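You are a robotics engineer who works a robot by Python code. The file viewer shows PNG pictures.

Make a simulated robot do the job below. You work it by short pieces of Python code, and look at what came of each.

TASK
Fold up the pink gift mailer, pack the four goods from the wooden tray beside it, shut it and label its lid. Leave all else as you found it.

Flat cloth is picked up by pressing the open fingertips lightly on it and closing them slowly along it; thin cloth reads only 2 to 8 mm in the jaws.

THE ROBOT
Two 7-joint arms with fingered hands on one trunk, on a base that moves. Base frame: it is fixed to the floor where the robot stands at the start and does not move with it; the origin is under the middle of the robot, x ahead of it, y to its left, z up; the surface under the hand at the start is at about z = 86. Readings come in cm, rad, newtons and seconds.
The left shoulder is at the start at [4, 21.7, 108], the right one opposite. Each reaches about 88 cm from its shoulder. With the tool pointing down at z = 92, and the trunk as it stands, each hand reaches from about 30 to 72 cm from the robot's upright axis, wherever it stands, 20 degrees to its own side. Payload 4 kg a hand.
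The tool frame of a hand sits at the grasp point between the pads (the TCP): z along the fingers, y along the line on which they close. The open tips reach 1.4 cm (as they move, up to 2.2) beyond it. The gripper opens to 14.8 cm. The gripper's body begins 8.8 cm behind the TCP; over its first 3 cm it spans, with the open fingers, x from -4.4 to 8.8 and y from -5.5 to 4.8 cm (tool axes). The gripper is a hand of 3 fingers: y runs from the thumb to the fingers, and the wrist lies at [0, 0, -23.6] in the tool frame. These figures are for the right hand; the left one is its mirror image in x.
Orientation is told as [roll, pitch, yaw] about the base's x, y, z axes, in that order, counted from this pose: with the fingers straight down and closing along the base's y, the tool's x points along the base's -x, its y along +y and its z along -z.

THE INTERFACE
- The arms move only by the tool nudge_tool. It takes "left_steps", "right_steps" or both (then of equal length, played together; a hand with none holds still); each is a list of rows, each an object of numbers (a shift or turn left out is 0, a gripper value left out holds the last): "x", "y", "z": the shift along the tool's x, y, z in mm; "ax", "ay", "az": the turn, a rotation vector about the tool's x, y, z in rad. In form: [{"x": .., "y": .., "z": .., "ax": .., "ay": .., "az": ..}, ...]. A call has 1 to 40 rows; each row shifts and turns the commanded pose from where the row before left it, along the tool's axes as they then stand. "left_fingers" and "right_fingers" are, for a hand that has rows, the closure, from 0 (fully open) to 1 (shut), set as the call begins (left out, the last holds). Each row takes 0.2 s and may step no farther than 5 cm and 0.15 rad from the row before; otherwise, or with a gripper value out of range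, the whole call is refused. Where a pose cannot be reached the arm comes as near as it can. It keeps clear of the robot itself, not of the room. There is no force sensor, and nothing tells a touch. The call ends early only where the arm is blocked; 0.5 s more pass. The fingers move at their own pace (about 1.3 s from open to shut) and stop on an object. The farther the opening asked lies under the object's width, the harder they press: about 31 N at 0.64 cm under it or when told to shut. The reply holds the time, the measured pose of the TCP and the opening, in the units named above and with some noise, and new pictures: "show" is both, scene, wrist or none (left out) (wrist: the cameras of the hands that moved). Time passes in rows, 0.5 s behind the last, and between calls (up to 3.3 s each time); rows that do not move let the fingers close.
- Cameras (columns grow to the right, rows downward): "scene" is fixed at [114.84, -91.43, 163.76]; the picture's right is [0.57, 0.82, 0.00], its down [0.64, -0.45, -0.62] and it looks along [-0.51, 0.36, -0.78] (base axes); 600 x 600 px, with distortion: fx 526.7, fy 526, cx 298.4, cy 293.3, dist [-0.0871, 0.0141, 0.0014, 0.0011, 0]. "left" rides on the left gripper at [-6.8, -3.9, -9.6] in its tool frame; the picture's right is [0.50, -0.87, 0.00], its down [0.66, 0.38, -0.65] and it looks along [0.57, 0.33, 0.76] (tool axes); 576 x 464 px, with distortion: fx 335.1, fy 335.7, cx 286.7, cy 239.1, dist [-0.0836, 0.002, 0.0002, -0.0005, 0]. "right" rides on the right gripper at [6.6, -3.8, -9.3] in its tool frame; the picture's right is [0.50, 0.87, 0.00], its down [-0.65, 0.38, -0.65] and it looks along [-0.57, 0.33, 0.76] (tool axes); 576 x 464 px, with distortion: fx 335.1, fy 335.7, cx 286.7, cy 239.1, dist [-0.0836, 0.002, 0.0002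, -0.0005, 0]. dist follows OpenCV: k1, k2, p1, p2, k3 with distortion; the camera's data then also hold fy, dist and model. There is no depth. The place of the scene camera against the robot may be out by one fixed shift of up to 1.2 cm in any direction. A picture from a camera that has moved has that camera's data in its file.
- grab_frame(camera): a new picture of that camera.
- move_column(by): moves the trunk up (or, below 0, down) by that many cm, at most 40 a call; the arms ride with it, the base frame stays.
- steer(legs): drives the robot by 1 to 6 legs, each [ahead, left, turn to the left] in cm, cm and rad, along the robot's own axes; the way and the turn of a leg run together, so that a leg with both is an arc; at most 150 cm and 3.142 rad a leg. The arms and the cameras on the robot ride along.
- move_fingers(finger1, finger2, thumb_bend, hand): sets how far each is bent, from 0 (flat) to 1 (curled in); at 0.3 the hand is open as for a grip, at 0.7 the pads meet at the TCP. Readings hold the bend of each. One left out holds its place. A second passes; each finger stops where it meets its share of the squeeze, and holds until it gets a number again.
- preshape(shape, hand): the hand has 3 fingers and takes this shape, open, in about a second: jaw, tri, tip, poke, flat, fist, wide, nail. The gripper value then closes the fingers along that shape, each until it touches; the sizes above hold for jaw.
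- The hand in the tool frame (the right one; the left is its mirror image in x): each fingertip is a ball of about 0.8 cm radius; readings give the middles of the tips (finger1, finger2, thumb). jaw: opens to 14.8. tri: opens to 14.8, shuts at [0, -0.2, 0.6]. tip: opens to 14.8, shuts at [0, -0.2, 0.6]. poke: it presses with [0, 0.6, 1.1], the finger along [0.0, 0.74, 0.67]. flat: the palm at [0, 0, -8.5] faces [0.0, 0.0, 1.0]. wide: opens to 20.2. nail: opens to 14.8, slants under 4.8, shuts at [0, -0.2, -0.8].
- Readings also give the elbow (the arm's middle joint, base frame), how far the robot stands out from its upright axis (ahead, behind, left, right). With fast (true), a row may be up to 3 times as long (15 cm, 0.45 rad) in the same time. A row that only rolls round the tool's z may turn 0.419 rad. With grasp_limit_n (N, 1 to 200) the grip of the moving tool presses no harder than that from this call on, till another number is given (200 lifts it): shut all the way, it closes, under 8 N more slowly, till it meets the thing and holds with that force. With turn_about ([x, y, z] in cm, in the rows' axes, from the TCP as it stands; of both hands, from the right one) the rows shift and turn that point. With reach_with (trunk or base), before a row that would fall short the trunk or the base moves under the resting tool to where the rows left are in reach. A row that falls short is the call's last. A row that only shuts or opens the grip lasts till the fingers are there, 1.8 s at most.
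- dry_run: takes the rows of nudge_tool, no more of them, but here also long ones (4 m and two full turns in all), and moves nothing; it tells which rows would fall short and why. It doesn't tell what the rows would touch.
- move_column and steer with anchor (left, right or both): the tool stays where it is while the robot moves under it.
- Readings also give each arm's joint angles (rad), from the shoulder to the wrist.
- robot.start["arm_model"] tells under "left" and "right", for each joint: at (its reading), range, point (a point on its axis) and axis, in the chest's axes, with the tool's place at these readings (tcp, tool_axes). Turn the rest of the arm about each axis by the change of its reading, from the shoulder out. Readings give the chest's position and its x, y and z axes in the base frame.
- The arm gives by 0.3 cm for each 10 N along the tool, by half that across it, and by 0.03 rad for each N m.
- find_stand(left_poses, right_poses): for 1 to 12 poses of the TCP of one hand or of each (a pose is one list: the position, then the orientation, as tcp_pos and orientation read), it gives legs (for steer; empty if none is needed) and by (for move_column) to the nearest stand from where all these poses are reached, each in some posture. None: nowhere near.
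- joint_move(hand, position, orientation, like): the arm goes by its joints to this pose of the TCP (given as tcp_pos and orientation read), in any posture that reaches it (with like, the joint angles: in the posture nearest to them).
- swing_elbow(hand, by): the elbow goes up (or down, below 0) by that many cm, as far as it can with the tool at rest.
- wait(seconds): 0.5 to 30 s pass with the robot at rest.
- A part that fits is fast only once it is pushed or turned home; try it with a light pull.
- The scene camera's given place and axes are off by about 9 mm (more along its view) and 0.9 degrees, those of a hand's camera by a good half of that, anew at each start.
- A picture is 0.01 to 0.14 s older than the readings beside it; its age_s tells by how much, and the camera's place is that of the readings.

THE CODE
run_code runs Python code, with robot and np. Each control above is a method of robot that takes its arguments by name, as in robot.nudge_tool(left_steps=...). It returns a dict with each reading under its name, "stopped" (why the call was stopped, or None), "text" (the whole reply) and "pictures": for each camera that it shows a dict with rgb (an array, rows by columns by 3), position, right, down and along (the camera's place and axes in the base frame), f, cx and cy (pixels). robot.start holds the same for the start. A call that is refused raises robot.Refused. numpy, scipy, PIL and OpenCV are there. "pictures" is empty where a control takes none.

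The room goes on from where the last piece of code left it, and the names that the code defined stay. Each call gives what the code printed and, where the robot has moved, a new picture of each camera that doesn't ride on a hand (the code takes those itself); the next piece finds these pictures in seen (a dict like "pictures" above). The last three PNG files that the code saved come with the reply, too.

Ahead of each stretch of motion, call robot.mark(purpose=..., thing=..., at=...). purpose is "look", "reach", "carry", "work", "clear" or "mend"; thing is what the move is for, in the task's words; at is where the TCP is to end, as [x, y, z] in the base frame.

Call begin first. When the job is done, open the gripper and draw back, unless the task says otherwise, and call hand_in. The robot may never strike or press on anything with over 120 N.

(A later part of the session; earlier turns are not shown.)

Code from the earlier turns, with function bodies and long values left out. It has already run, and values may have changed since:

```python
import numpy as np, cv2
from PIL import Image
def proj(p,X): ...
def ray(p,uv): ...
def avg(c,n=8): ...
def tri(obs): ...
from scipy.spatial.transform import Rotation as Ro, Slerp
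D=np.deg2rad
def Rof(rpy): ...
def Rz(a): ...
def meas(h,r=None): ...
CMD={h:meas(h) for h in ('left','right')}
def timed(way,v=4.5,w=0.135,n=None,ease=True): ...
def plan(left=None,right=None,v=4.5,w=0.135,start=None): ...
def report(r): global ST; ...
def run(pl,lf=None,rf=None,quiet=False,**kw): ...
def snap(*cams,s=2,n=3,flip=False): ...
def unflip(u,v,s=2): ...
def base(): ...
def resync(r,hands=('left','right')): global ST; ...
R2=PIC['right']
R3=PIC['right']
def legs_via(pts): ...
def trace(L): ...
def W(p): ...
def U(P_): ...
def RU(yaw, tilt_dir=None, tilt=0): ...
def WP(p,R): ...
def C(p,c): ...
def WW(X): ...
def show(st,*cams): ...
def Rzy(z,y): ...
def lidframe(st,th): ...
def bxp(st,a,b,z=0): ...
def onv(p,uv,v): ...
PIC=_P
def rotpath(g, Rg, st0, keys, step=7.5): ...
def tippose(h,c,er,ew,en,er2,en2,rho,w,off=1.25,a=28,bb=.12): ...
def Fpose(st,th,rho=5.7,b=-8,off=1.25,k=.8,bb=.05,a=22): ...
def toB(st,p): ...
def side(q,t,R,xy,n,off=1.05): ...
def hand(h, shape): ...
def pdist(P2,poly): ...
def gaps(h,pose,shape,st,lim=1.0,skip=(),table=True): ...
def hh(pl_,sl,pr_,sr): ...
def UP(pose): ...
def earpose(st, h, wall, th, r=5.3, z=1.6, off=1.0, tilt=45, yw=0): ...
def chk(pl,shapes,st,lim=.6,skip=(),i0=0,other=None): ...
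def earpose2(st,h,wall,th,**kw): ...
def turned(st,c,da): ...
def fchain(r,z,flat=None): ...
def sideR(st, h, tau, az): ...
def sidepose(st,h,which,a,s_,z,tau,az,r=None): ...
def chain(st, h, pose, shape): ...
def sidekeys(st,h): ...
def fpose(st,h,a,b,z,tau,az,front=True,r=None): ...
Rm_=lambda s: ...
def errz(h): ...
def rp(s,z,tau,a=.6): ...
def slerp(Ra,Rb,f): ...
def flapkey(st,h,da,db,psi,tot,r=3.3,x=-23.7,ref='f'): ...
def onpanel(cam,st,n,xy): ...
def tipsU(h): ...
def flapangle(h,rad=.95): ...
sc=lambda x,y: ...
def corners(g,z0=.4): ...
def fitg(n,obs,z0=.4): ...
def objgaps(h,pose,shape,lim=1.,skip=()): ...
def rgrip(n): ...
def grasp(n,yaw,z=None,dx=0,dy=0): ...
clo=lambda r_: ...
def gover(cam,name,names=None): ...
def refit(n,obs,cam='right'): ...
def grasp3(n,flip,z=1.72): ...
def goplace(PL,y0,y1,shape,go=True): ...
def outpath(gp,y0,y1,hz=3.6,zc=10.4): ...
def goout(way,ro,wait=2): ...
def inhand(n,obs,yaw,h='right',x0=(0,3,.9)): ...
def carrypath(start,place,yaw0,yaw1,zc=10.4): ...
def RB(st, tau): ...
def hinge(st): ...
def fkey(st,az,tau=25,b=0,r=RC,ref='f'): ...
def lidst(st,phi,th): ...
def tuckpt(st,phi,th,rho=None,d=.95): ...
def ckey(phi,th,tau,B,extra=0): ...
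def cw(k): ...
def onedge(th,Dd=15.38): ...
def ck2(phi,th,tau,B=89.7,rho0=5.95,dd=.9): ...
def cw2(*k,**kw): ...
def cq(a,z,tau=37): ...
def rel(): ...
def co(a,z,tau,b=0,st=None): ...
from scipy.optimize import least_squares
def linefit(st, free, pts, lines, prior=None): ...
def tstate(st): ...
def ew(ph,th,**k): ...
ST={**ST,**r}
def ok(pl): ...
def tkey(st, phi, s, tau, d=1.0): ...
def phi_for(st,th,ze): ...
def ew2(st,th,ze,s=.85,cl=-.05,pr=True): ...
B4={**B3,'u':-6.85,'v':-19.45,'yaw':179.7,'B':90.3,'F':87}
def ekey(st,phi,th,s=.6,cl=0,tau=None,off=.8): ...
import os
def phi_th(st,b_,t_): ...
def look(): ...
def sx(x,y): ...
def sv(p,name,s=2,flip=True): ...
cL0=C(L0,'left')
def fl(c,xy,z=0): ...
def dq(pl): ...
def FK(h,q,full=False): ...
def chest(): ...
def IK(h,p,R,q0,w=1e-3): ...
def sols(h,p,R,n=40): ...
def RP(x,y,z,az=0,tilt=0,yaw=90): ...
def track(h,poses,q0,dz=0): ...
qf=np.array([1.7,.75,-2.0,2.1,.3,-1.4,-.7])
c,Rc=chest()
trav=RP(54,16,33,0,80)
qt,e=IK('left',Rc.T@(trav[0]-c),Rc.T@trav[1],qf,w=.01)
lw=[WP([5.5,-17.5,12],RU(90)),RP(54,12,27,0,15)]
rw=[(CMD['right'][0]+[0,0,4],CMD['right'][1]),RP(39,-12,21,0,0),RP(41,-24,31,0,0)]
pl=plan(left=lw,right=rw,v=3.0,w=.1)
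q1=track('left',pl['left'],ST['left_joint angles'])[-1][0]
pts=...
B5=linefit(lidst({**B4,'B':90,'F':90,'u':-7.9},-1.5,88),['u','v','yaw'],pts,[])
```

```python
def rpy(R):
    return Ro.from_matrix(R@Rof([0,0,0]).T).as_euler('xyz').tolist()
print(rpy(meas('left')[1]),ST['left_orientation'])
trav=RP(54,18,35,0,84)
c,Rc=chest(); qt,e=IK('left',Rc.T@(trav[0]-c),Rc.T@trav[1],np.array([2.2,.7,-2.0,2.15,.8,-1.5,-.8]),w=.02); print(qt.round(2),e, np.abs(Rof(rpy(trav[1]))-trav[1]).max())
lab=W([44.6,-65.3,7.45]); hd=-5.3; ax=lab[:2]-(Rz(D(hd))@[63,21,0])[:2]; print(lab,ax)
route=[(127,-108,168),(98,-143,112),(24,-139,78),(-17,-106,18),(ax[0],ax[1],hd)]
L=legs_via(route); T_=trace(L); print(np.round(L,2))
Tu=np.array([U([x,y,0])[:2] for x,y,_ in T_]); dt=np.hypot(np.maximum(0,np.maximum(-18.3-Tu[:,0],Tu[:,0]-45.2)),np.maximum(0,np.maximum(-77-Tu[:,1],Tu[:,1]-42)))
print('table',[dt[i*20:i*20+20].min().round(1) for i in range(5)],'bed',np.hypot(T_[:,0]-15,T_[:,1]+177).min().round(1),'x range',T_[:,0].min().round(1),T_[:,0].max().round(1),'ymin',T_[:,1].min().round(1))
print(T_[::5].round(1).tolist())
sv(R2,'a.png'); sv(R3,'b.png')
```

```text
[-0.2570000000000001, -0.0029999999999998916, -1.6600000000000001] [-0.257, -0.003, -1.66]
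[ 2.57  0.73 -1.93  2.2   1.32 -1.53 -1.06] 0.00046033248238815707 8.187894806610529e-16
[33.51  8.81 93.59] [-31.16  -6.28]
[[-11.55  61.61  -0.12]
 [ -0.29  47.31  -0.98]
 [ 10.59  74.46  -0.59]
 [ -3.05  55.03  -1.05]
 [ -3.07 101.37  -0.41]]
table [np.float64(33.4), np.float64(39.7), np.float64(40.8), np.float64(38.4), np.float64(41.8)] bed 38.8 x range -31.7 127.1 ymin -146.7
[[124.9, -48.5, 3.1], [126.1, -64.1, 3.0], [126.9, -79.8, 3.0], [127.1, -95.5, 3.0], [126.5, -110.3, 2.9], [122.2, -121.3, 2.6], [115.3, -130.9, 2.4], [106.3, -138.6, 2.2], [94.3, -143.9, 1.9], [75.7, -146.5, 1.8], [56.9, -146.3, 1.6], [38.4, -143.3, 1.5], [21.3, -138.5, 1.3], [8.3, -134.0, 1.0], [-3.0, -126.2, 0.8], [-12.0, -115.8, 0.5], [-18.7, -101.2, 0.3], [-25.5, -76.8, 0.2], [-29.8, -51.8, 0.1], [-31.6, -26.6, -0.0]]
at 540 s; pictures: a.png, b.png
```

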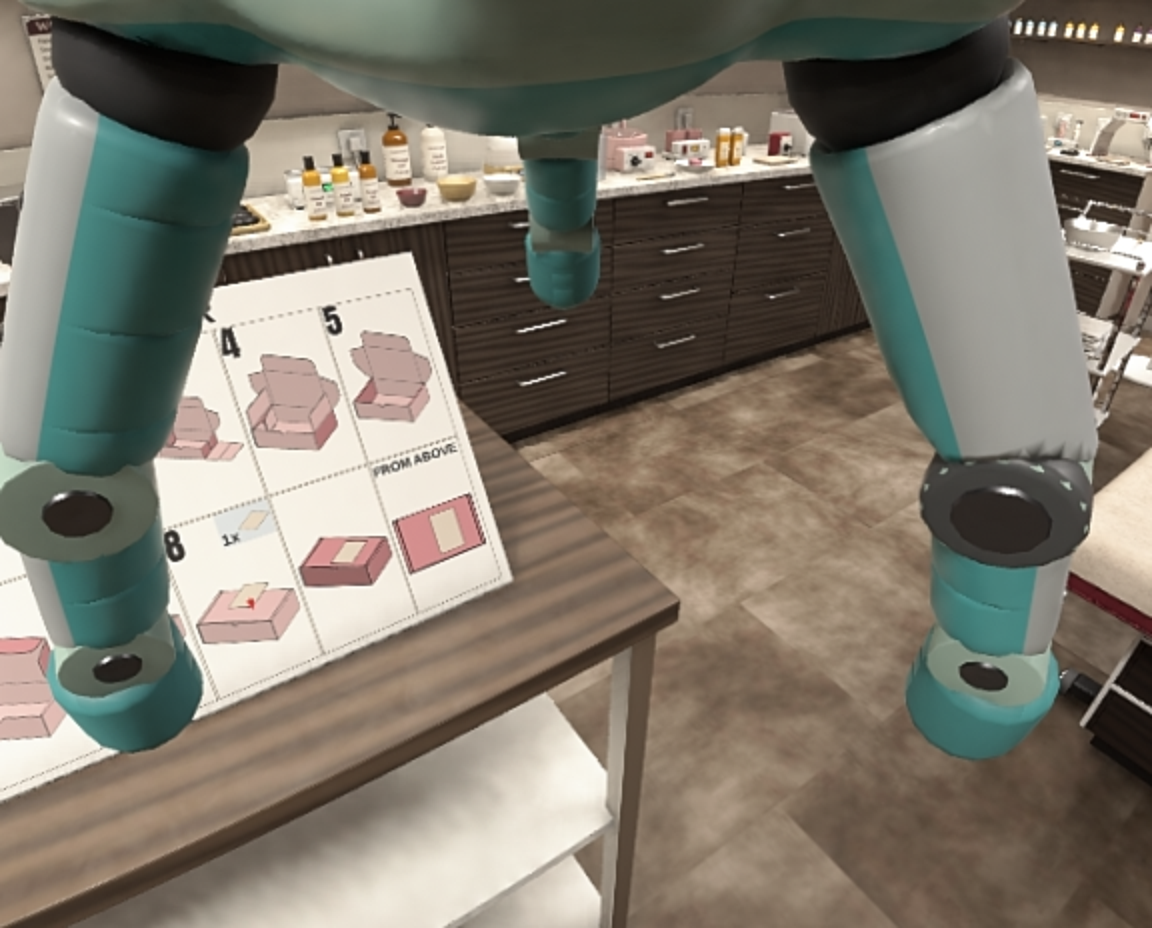

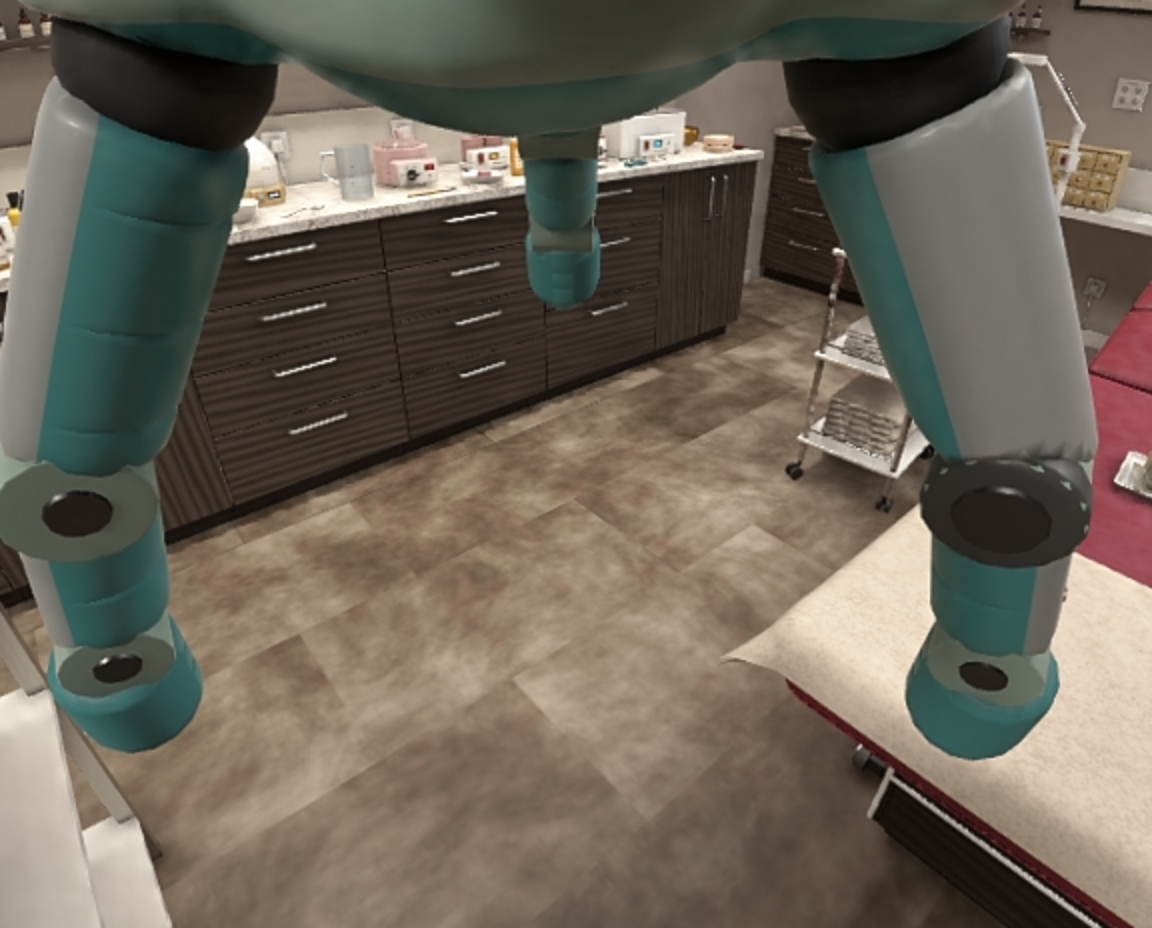

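```python
robot.mark(purpose='reach',thing='label',at=lab.round(1).tolist())
r=robot.joint_move(hand='left',position=trav[0].tolist(),orientation=rpy(trav[1]),like=qt.tolist()); resync(r); report(r)
print(ST['stands out'],ST['left_elbow'],ST['right_elbow'],U(meas('left')[0]).round(1),ST['chest position'])
good=np.linalg.norm(meas('left')[0]-trav[0])<2 and ST['left_joint angles'][5]<0
print(good)
if good:
    r=robot.steer(legs=legs_via(route[:2])); resync(r); report(r); print(base(),ST['stands out'])
```

```text
left pos [ 69.32 -58.95 121.17] err [0. 0. 0.] rot err [0.0, 0.0, 0.0] gap 4.34 bend [0.58, 0.58, 0.58] q [2.562, 0.744, -1.899, 2.204, 1.33, -1.546, -1.065]
right pos [ 85.64 -17.96 117.03] err [0. 0. 0.] rot err [0.0, 0.0, 0.0] gap 14.78 bend [0.3, 0.3, 0.3] q [2.695, 0.545, -2.121, 1.323, -1.7, 2.501, -0.312]
t 545.2 stopped: None []
[55.8, 27.6, 51.5, 46.5] [100.25, -87.68, 123.64] [108.31, -5.69, 128.78] [ 2.7 -1.1 35. ] [124.12, -45.6, 100.06]
True
left pos [  61.19 -100.36  121.13] err [0. 0. 0.] rot err [0.0, 0.0, 0.0] gap 4.34 bend [0.58, 0.58, 0.58] q [2.564, 0.742, -1.899, 2.204, 1.33, -1.546, -1.065]
right pos [104.91 -96.24 116.95] err [0. 0. 0.] rot err [0.0, 0.0, 0.0] gap 14.78 bend [0.3, 0.3, 0.3] q [2.695, 0.545, -2.121, 1.323, -1.7, 2.501, -0.312]
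t 551.3 stopped: None []
[  98.15 -143.66    1.96] [55.8, 27.6, 51.3, 46.6]
at 551 s; pictures: scene
```

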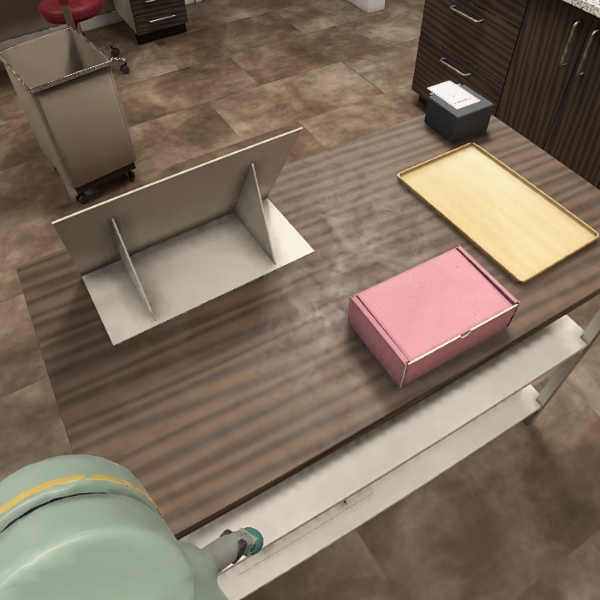

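```python
S7=avg('scene',8)
r=robot.steer(legs=legs_via([route[2],(-19,-102,16)])); resync(r); report(r); print(base(),ST['stands out'])
snap('left','right',flip=False)
```

```text
left pos [ 28.54 -70.01 121.21] err [0. 0. 0.] rot err [0.0, 0.0, 0.0] gap 4.34 bend [0.58, 0.58, 0.58] q [2.564, 0.742, -1.899, 2.204, 1.33, -1.546, -1.065]
right pos [  27.53 -114.01  116.95] err [0. 0. 0.] rot err [0.0, 0.0, 0.0] gap 14.78 bend [0.3, 0.3, 0.3] q [2.695, 0.545, -2.122, 1.323, -1.7, 2.501, -0.314]
t 558.5 stopped: None ['cut short: leg 2']
[ -18.61 -101.18    0.27] [55.8, 27.6, 51.3, 46.6]
at 559 s; pictures: scene, left.png, right.png
```

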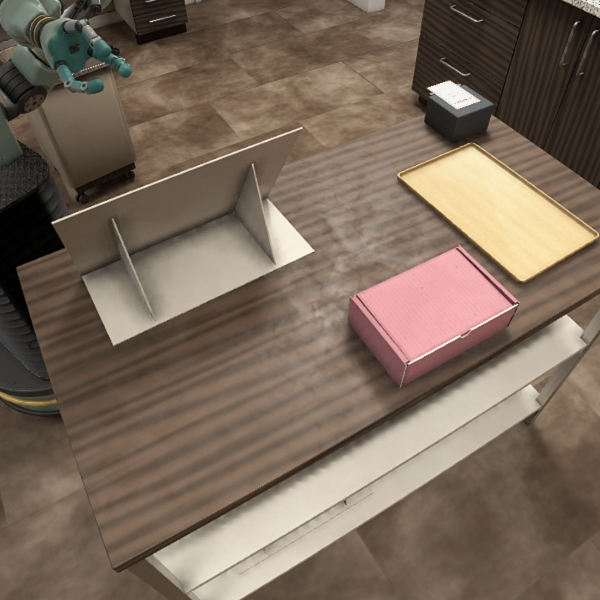

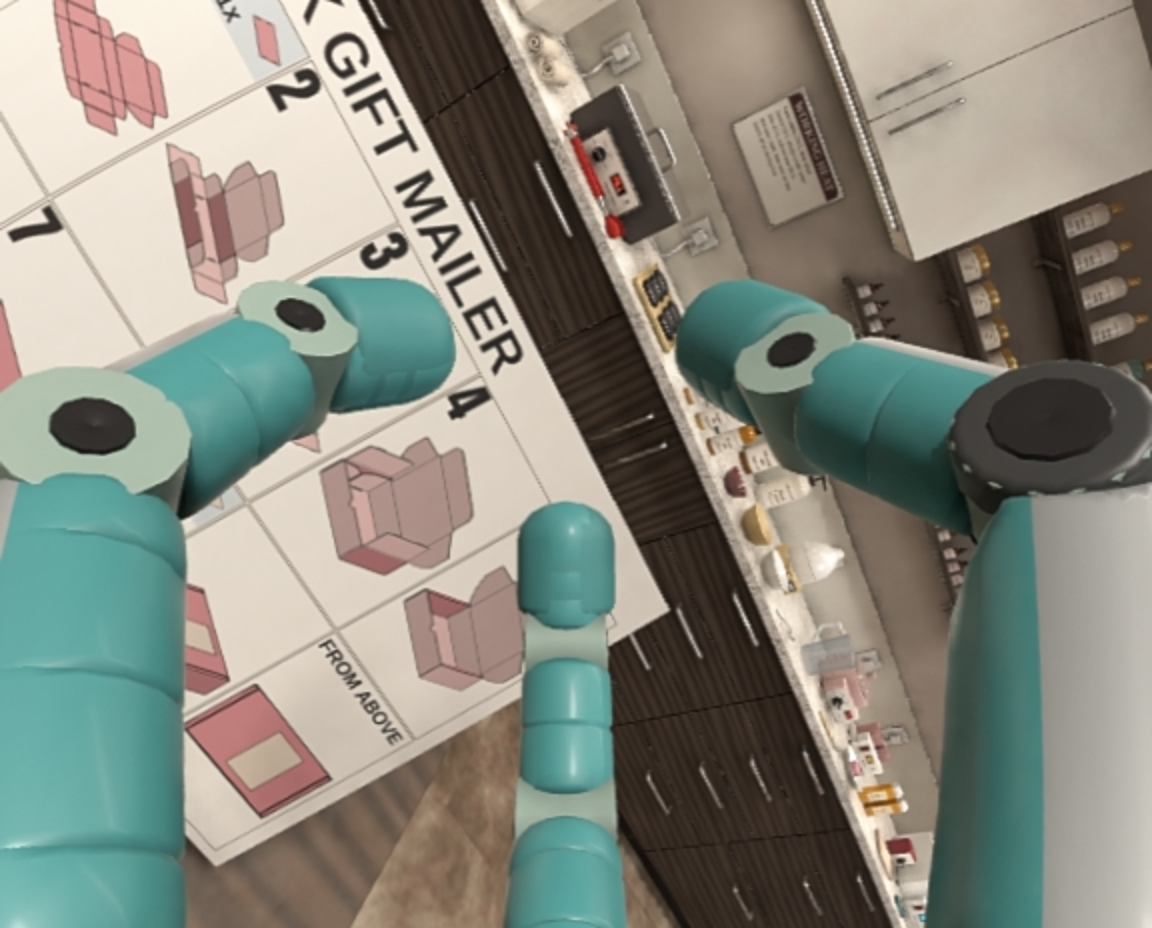

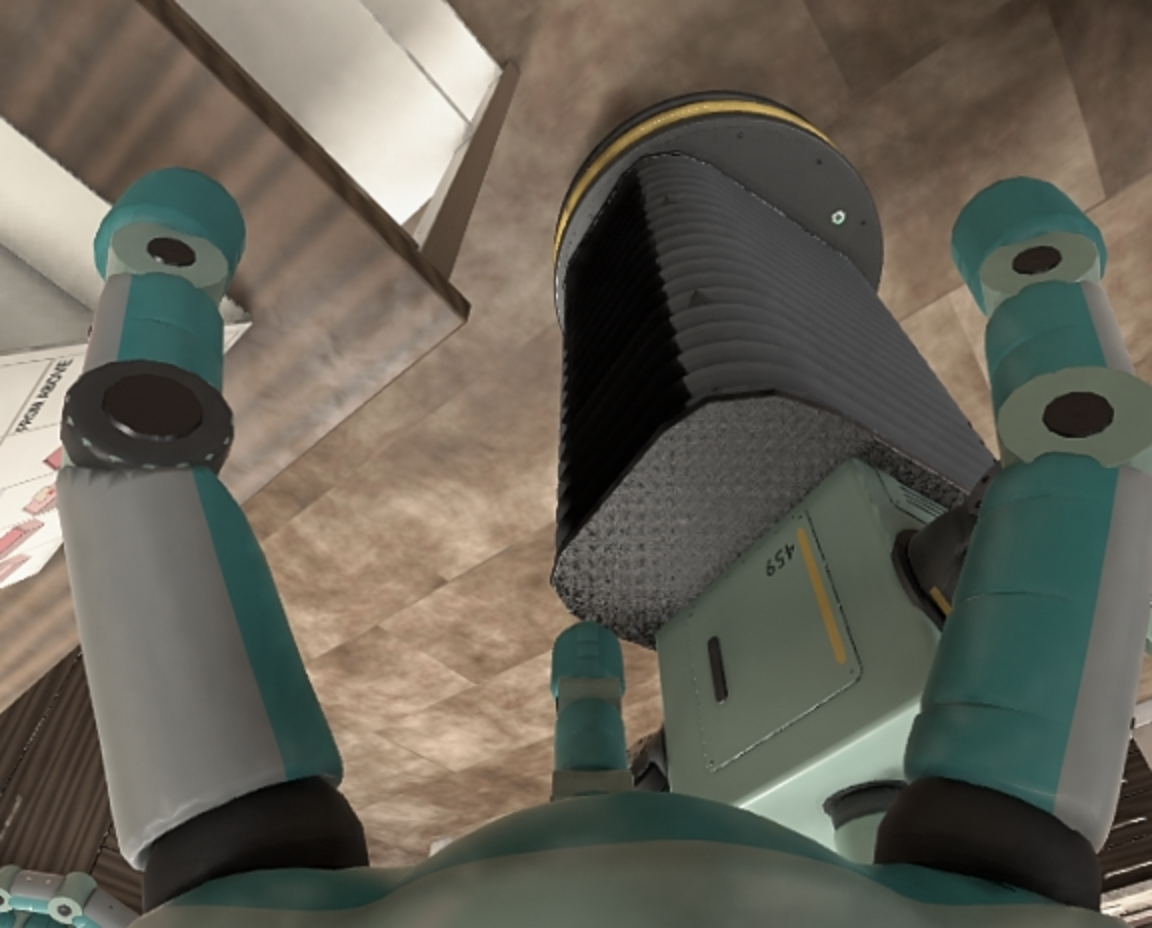

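```python
print(r['text'])
p=avg('left',8); cp=C(p,'left')
def h2s(x,y): return ((x+.5)/2-.5,(y+.5)/2-.5)
crn=[(257,684),(330,778),(263,818),(185,724)]  # TL,TR,BR,BL of the box seen from above
dirs=np.array([ray(cp,np.array([h2s(*c_)]))[0] for c_ in crn]); Rc_=np.array([cp['right'],cp['down'],cp['along']]); nn=dirs@Rc_.T; nn=nn[:,:2]/nn[:,2:]
s_=36; dst=np.float32([[-11.9,-7.8],[11.9,-7.8],[11.9,7.8],[-11.9,7.8]])
Hh=cv2.getPerspectiveTransform(dst,nn.astype(np.float32))
gx,gy=np.meshgrid(np.arange(-14,14,1/s_),np.arange(-11,11,1/s_)); q=np.stack([gx,gy,np.ones_like(gx)],-1)@Hh.T; q=q/q[...,2:]
uv=proj(cp,cp['position']+(q.reshape(-1,3)@Rc_)*40).reshape(*gx.shape,2).astype(np.float32)
im=cv2.remap(p['rgb'],uv[...,0],uv[...,1],cv2.INTER_CUBIC)
for x in range(-12,13,2): cv2.line(im,(int((x+14)*s_),0),(int((x+14)*s_),20 if x else 790),(0,0,255),1)
for y in range(-8,9,2): cv2.line(im,(0,int((y+11)*s_)),(20 if y else 1000,int((y+11)*s_)),(0,0,255),1)
Image.fromarray(im).save('a.png')
```

```text
clock: 558.5
left_tcp_pos: [28.54, -70.01, 121.21]
left_orientation: [-1.466, 0.001, 1.843]
left_finger_gap: 4.34
left_shape: jaw
left_bend: [0.58, 0.58, 0.58]
left_fingertips: [[-2.62, 1.55, 0.65], [2.57, 1.5, 0.61], [0.1, -2.99, 0.61]]
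left_joint angles: [2.564, 0.742, -1.899, 2.204, 1.33, -1.546, -1.065]
left_elbow: [-10.28, -53.3, 123.68]
right_tcp_pos: [27.53, -114.01, 116.95]
right_orientation: [0.0, -0.004, 1.84]
right_finger_gap: 14.78
right_shape: jaw
right_bend: [0.3, 0.3, 0.3]
right_fingertips: [[7.15, 4.11, 0.61], [-7.06, 4.12, 0.62], [0.02, -8.16, 0.58]]
right_joint angles: [2.695, 0.545, -2.122, 1.323, -1.7, 2.501, -0.314]
right_elbow: [10.85, -133.24, 128.77]
trunk travel left (down, up): [-17.0, 33.5]
robot x, y, heading: [-18.61, -101.18, 0.271]
stands out: [55.8, 27.6, 51.3, 46.6]
chest position: [-18.01, -101.38, 99.92]
chest axes: [[0.9633, 0.2686, -0.0036], [-0.2686, 0.9633, 0.0012], [0.0038, -0.0001, 1.0]]
cut short: leg 2
at 559 s; pictures: a.png
```

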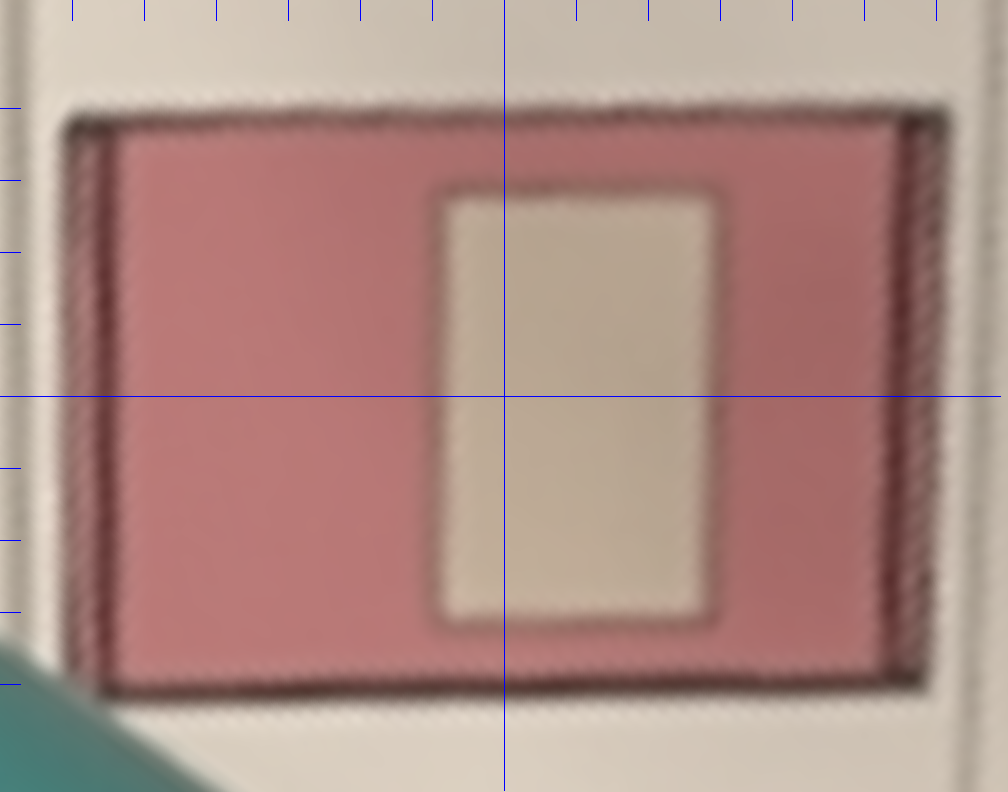

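```python
r=robot.steer(legs=legs_via([(ax[0],ax[1],hd)])); resync(r); report(r); print(base(),ST['stands out'])
print(U(meas('left')[0]).round(2))
snap('scene','left','right',flip=False)
```

```text
left pos [ 24.21   4.73 121.17] err [0. 0. 0.] rot err [0.0, 0.0, 0.0] gap 4.34 bend [0.58, 0.58, 0.58] q [2.564, 0.742, -1.899, 2.204, 1.33, -1.546, -1.065]
right pos [  7.54 -36.13 116.86] err [0. 0. 0.] rot err [0.0, 0.0, 0.0] gap 14.78 bend [0.3, 0.3, 0.3] q [2.695, 0.545, -2.121, 1.323, -1.7, 2.501, -0.312]
t 563.6 stopped: None []
[-31.08  -8.14  -0.09] [55.8, 27.6, 51.4, 46.6]
[ 53.48 -60.38  35.03]
at 564 s; pictures: scene, scene.png, left.png, right.png
```

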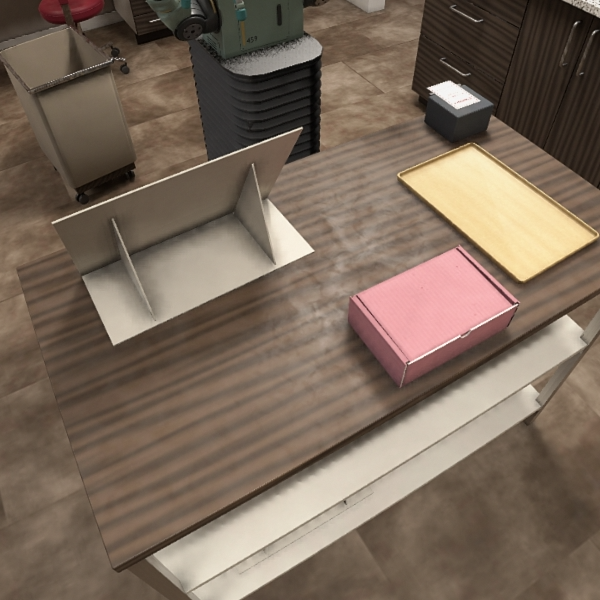

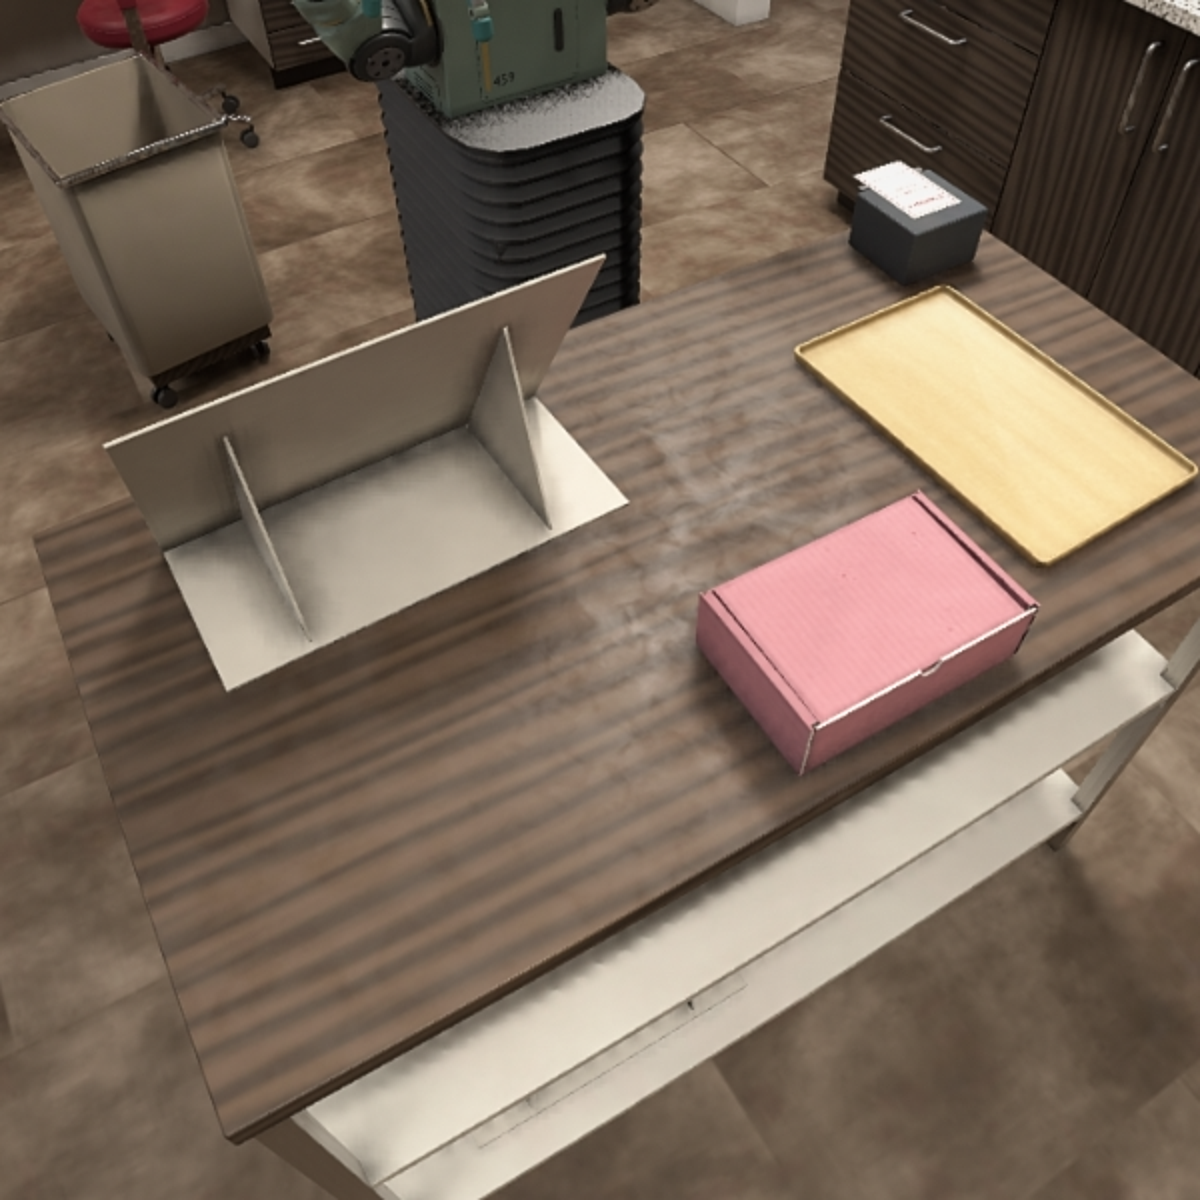

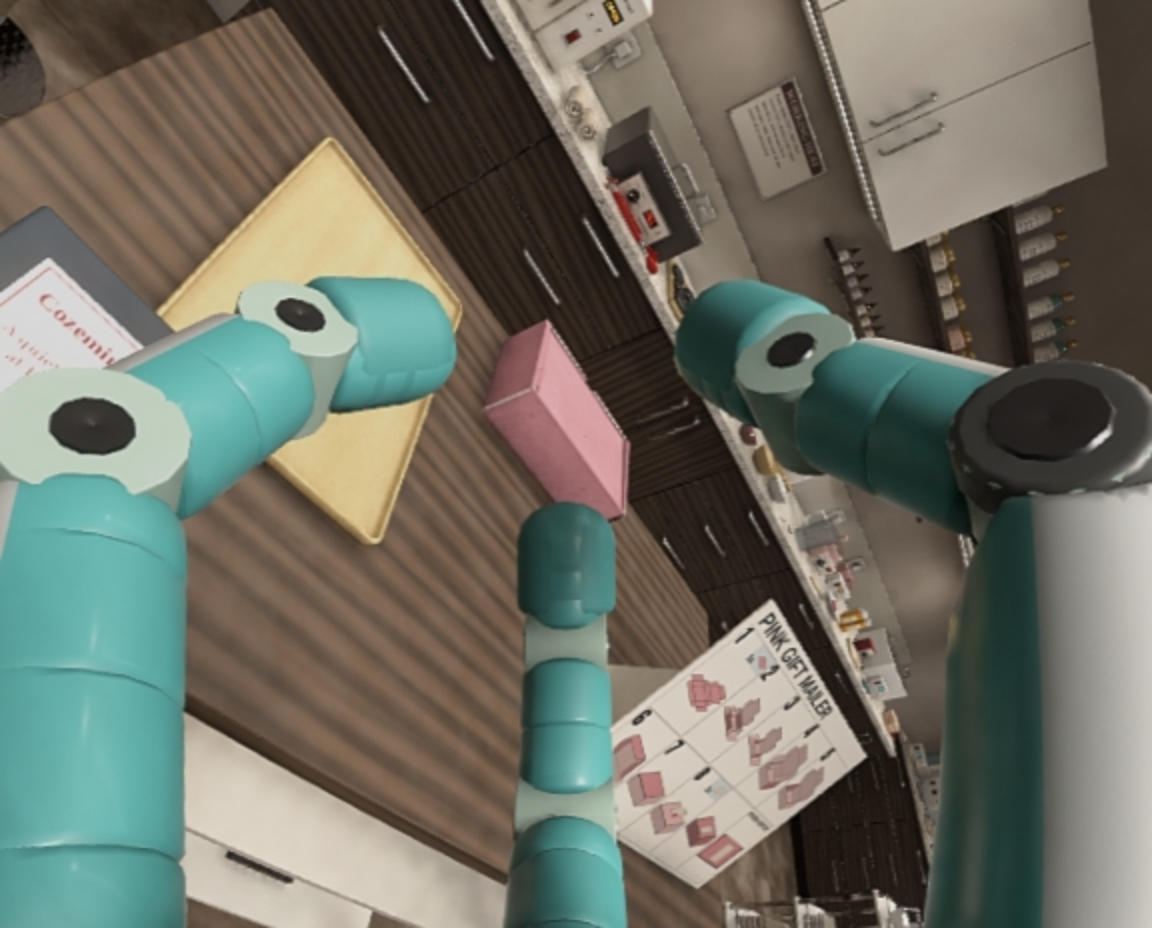

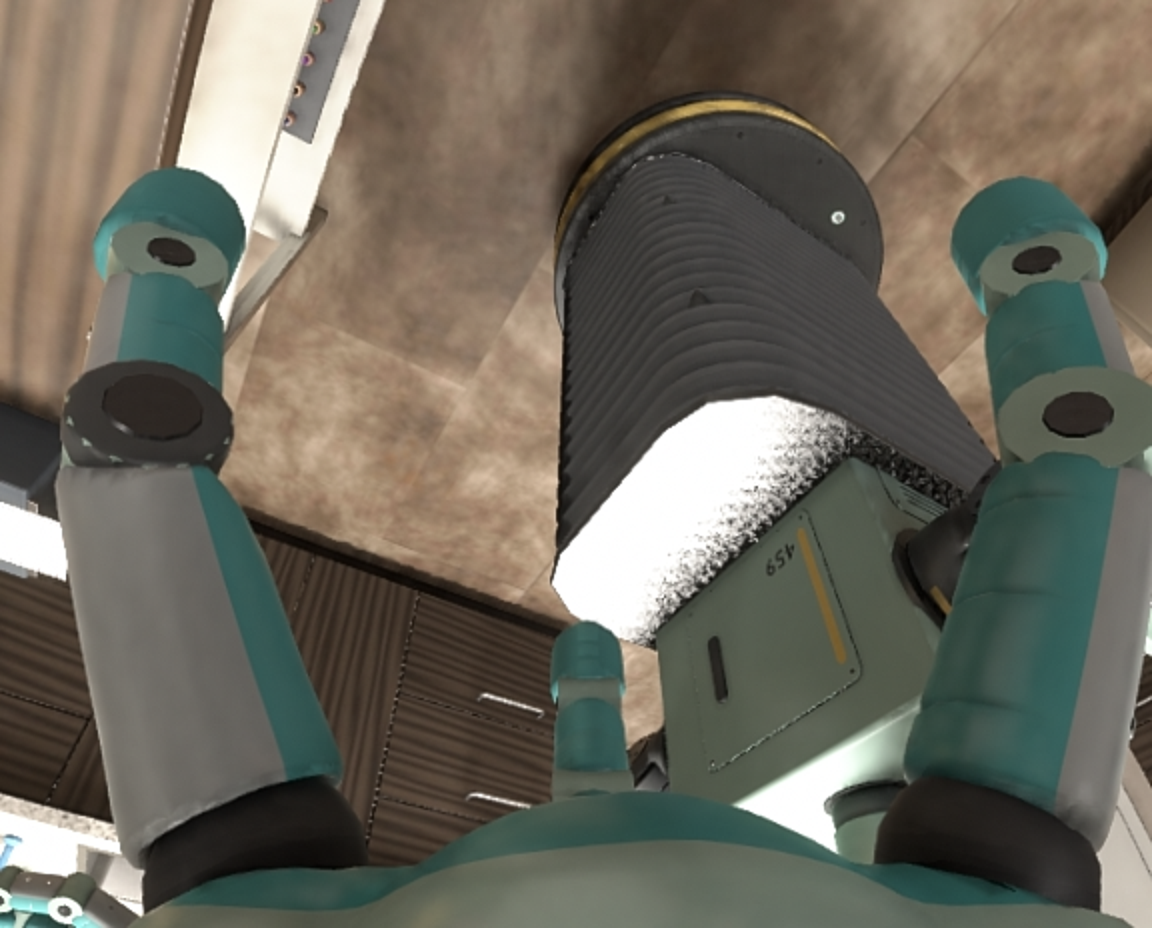

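```python
def RL(t=90,az=180): return Rz(D(az))@RU(90,0,t)
ws=[WP([52,-64,18],RL(88)),WP([49.3,-65.3,7.3],RL(90))]
pl=plan(left=ws,v=3,w=.1)
print(dq(plan(left=ws+[WP([45,-65.3,7.2],RL(90)),WP([47,-65.3,10],RL(90)),WP([50,-65.3,35],RL(88))],v=3,w=.1)))
if ok(pl):
    robot.mark(purpose='reach',thing='label',at=lab.round(1).tolist())
    r=run(pl); print(U(meas('left')[0]).round(2),ST['left_elbow'])
    snap('scene','left',flip=True,n=5)
```

```text
OK
every row is in reach
left fingertips at the last pose, as now bent (base frame): [[29.7, 11.8, 91.9], [29.3, 6.6, 91.9], [29.5, 9.2, 96.4]]
left pos [28.85  9.29 93.21] err [ 0.02  0.04 -0.23] rot err [-0.0, -0.002, 0.003] gap 4.34 bend [0.58, 0.58, 0.58] q [1.801, 0.874, -2.143, 2.372, 0.347, -1.81, -0.623]
right pos [  7.7  -35.95 116.9 ] err [0.16 0.18 0.04] rot err [0.0, 0.0, 0.0] gap 14.78 bend [0.3, 0.3, 0.3] q [2.695, 0.546, -2.121, 1.325, -1.7, 2.501, -0.312]
t 566.8 stopped: None ["left joints allow a turn about the tool's z of: [2.793, -5.76]"]
[ 49.28 -65.35   7.07] [2.07, 37.35, 104.41]
at 567 s; pictures: scene, scene.png, left.png
```

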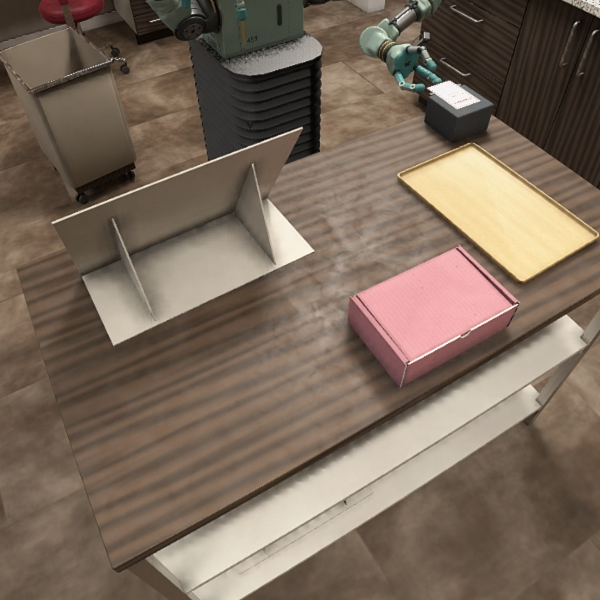

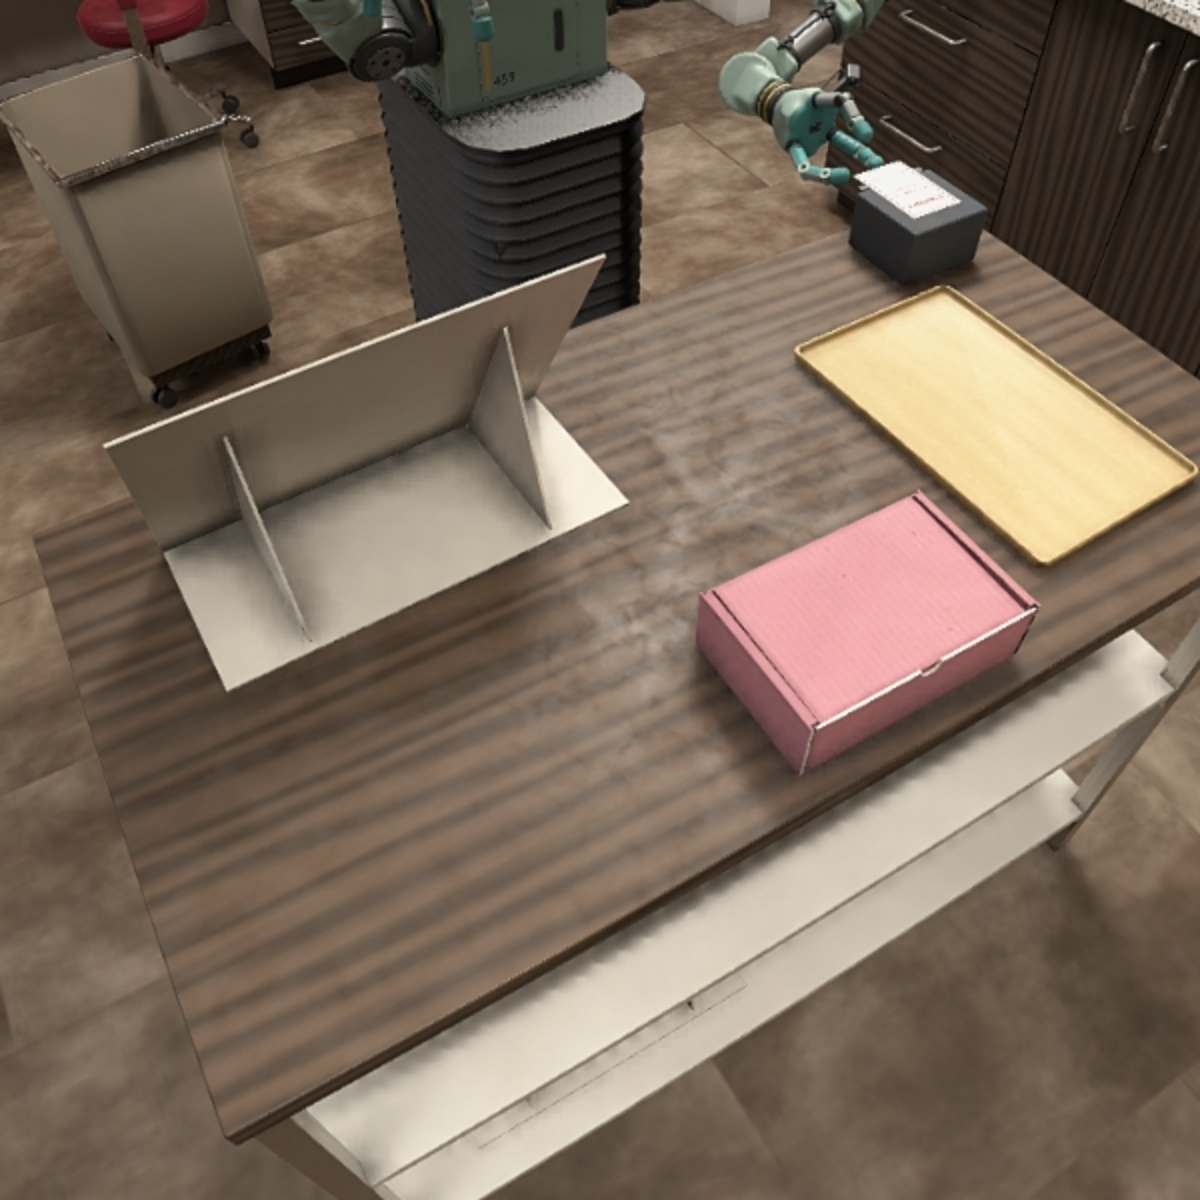

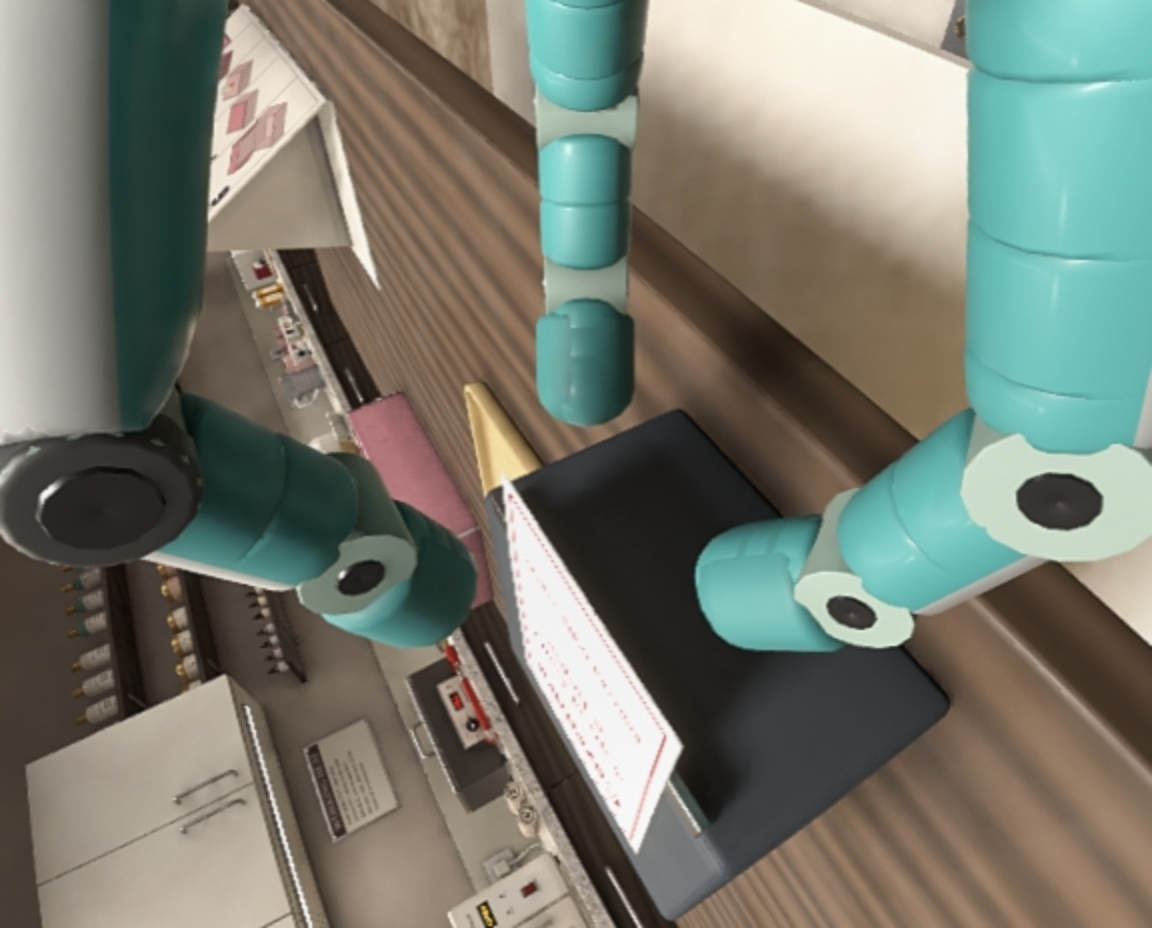

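```python
cl_=C(PIC['left'],'left'); cS=C(PIC['scene'],'scene'); LP0=dict(PIC['left'])
for n,a_,b_ in [('l1',(505,476),(510,342)),('l2',(682,746),(643,303)),('l3',(521,667),(611,506)),('l4',(634,851),(769,448)),('barR',(703,832),(690,326))]:
    X,res=tri([(cl_,np.array([unflip(*a_)])),(cL0,np.array([unflip(*b_)]))]); print(n,U(X).round(2),res)
# pose from this picture alone with the known size
obs=np.array([unflip(*a_) for a_ in [(505,476),(682,746),(521,667),(634,851)]])
def labpts(x,L=11.35,Wd=7.55):
    R_=Rz(x[3]); return np.array([x[:3]+R_@[a,b,0] for a,b in [(0,Wd/2),(0,-Wd/2),(-L,Wd/2),(-L,-Wd/2)]])
s=least_squares(lambda x:(proj(cl_,WW(labpts(x)))-obs).ravel(),[45.5,-65.3,7.45,0]); print(s.x.round(3),s.fun.round(1))
print(tipsU('left').round(2))
# check of the hand camera against its own fingertips
print([(np.array([575,463])-x)*2+.5 for x in proj(cl_,WW(tipsU('left')))])
```

```text
l1 [ 45.57 -61.71   7.28] [0.15 0.15]
l2 [ 45.75 -69.31   7.28] [0.05 0.05]
l3 [ 34.15 -61.62   7.59] [0.1 0.1]
l4 [ 34.23 -69.18   7.35] [0.04 0.04]
barR [ 43.05 -70.54   7.2 ] [0.03 0.03]
[ 45.35 -65.5    7.25  -0.01] [ 1.1  0.   1.6 -1.1 -3.6  2.7 -1.1 -0.5]
[[ 48.64 -67.97   5.52]
 [ 48.66 -62.78   5.57]
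 [ 48.68 -65.25  10.06]]
[array([740.24, 564.74]), array([582.6 , 381.24]), array([426.82, 559.42])]
at 567 s; pictures: none, as the robot has not moved
```

```python
pl=plan(left=[WP([44.95,-65.45,7.25],RL(90))],v=1.0,w=.1)
if ok(pl):
    robot.mark(purpose='reach',thing='label',at=pl['left'][-1][0].round(1).tolist())
    r=run(pl,lf=clo(2.5)); print(tipsU('left').round(2))
    snap('left',flip=True,n=3); os.rename('left.png','left0.png')
    r=run({'left':[CMD['left']]},lf=1.0,grasp_limit_n=12); print(tipsU('left').round(2),ST['left_fingertips'])
    snap('left',flip=True,n=3)
```

```text
every row is in reach
left fingertips at the last pose, as now bent (base frame): [[34.1, 11.5, 91.9], [33.6, 6.3, 91.9], [33.8, 8.9, 96.4]]
left pos [33.21  8.85 93.44] err [ 0.04 -0.14  0.05] rot err [-0.0, -0.002, 0.003] gap 3.43 bend [0.61, 0.61, 0.61] q [1.815, 0.829, -2.145, 2.21, 0.3, -1.646, -0.654]
right pos [  7.69 -35.95 116.91] err [0.15 0.18 0.05] rot err [-0.002, 0.0, 0.0] gap 14.78 bend [0.3, 0.3, 0.3] q [2.695, 0.546, -2.121, 1.325, -1.698, 2.501, -0.311]
t 568.6 stopped: None ["left joints allow a turn about the tool's z of: [2.618, -5.76]"]
[[ 44.29 -67.4    6.16]
 [ 44.29 -63.22   5.99]
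 [ 44.25 -65.29   9.8 ]]
left pos [33.38  8.95 93.22] err [ 0.21 -0.04 -0.17] rot err [-0.0, -0.002, 0.003] gap 0.0 bend [0.71, 0.7, 0.7] q [1.815, 0.831, -2.147, 2.208, 0.297, -1.642, -0.656]
right pos [  7.74 -35.98 116.89] err [0.2  0.15 0.03] rot err [0.0, 0.0, 0.0] gap 14.78 bend [0.3, 0.3, 0.3] q [2.695, 0.546, -2.121, 1.325, -1.7, 2.501, -0.312]
t 570.5 stopped: None ["left joints allow a turn about the tool's z of: [2.618, -5.76]"]
[[ 44.23 -66.04   6.62]
 [ 44.13 -64.85   6.61]
 [ 44.16 -65.47   7.94]] [[-0.61, 0.46, 0.51], [0.58, 0.47, 0.6], [-0.04, -0.86, 0.58]]
at 570 s; pictures: scene, left0.png, left.png
```

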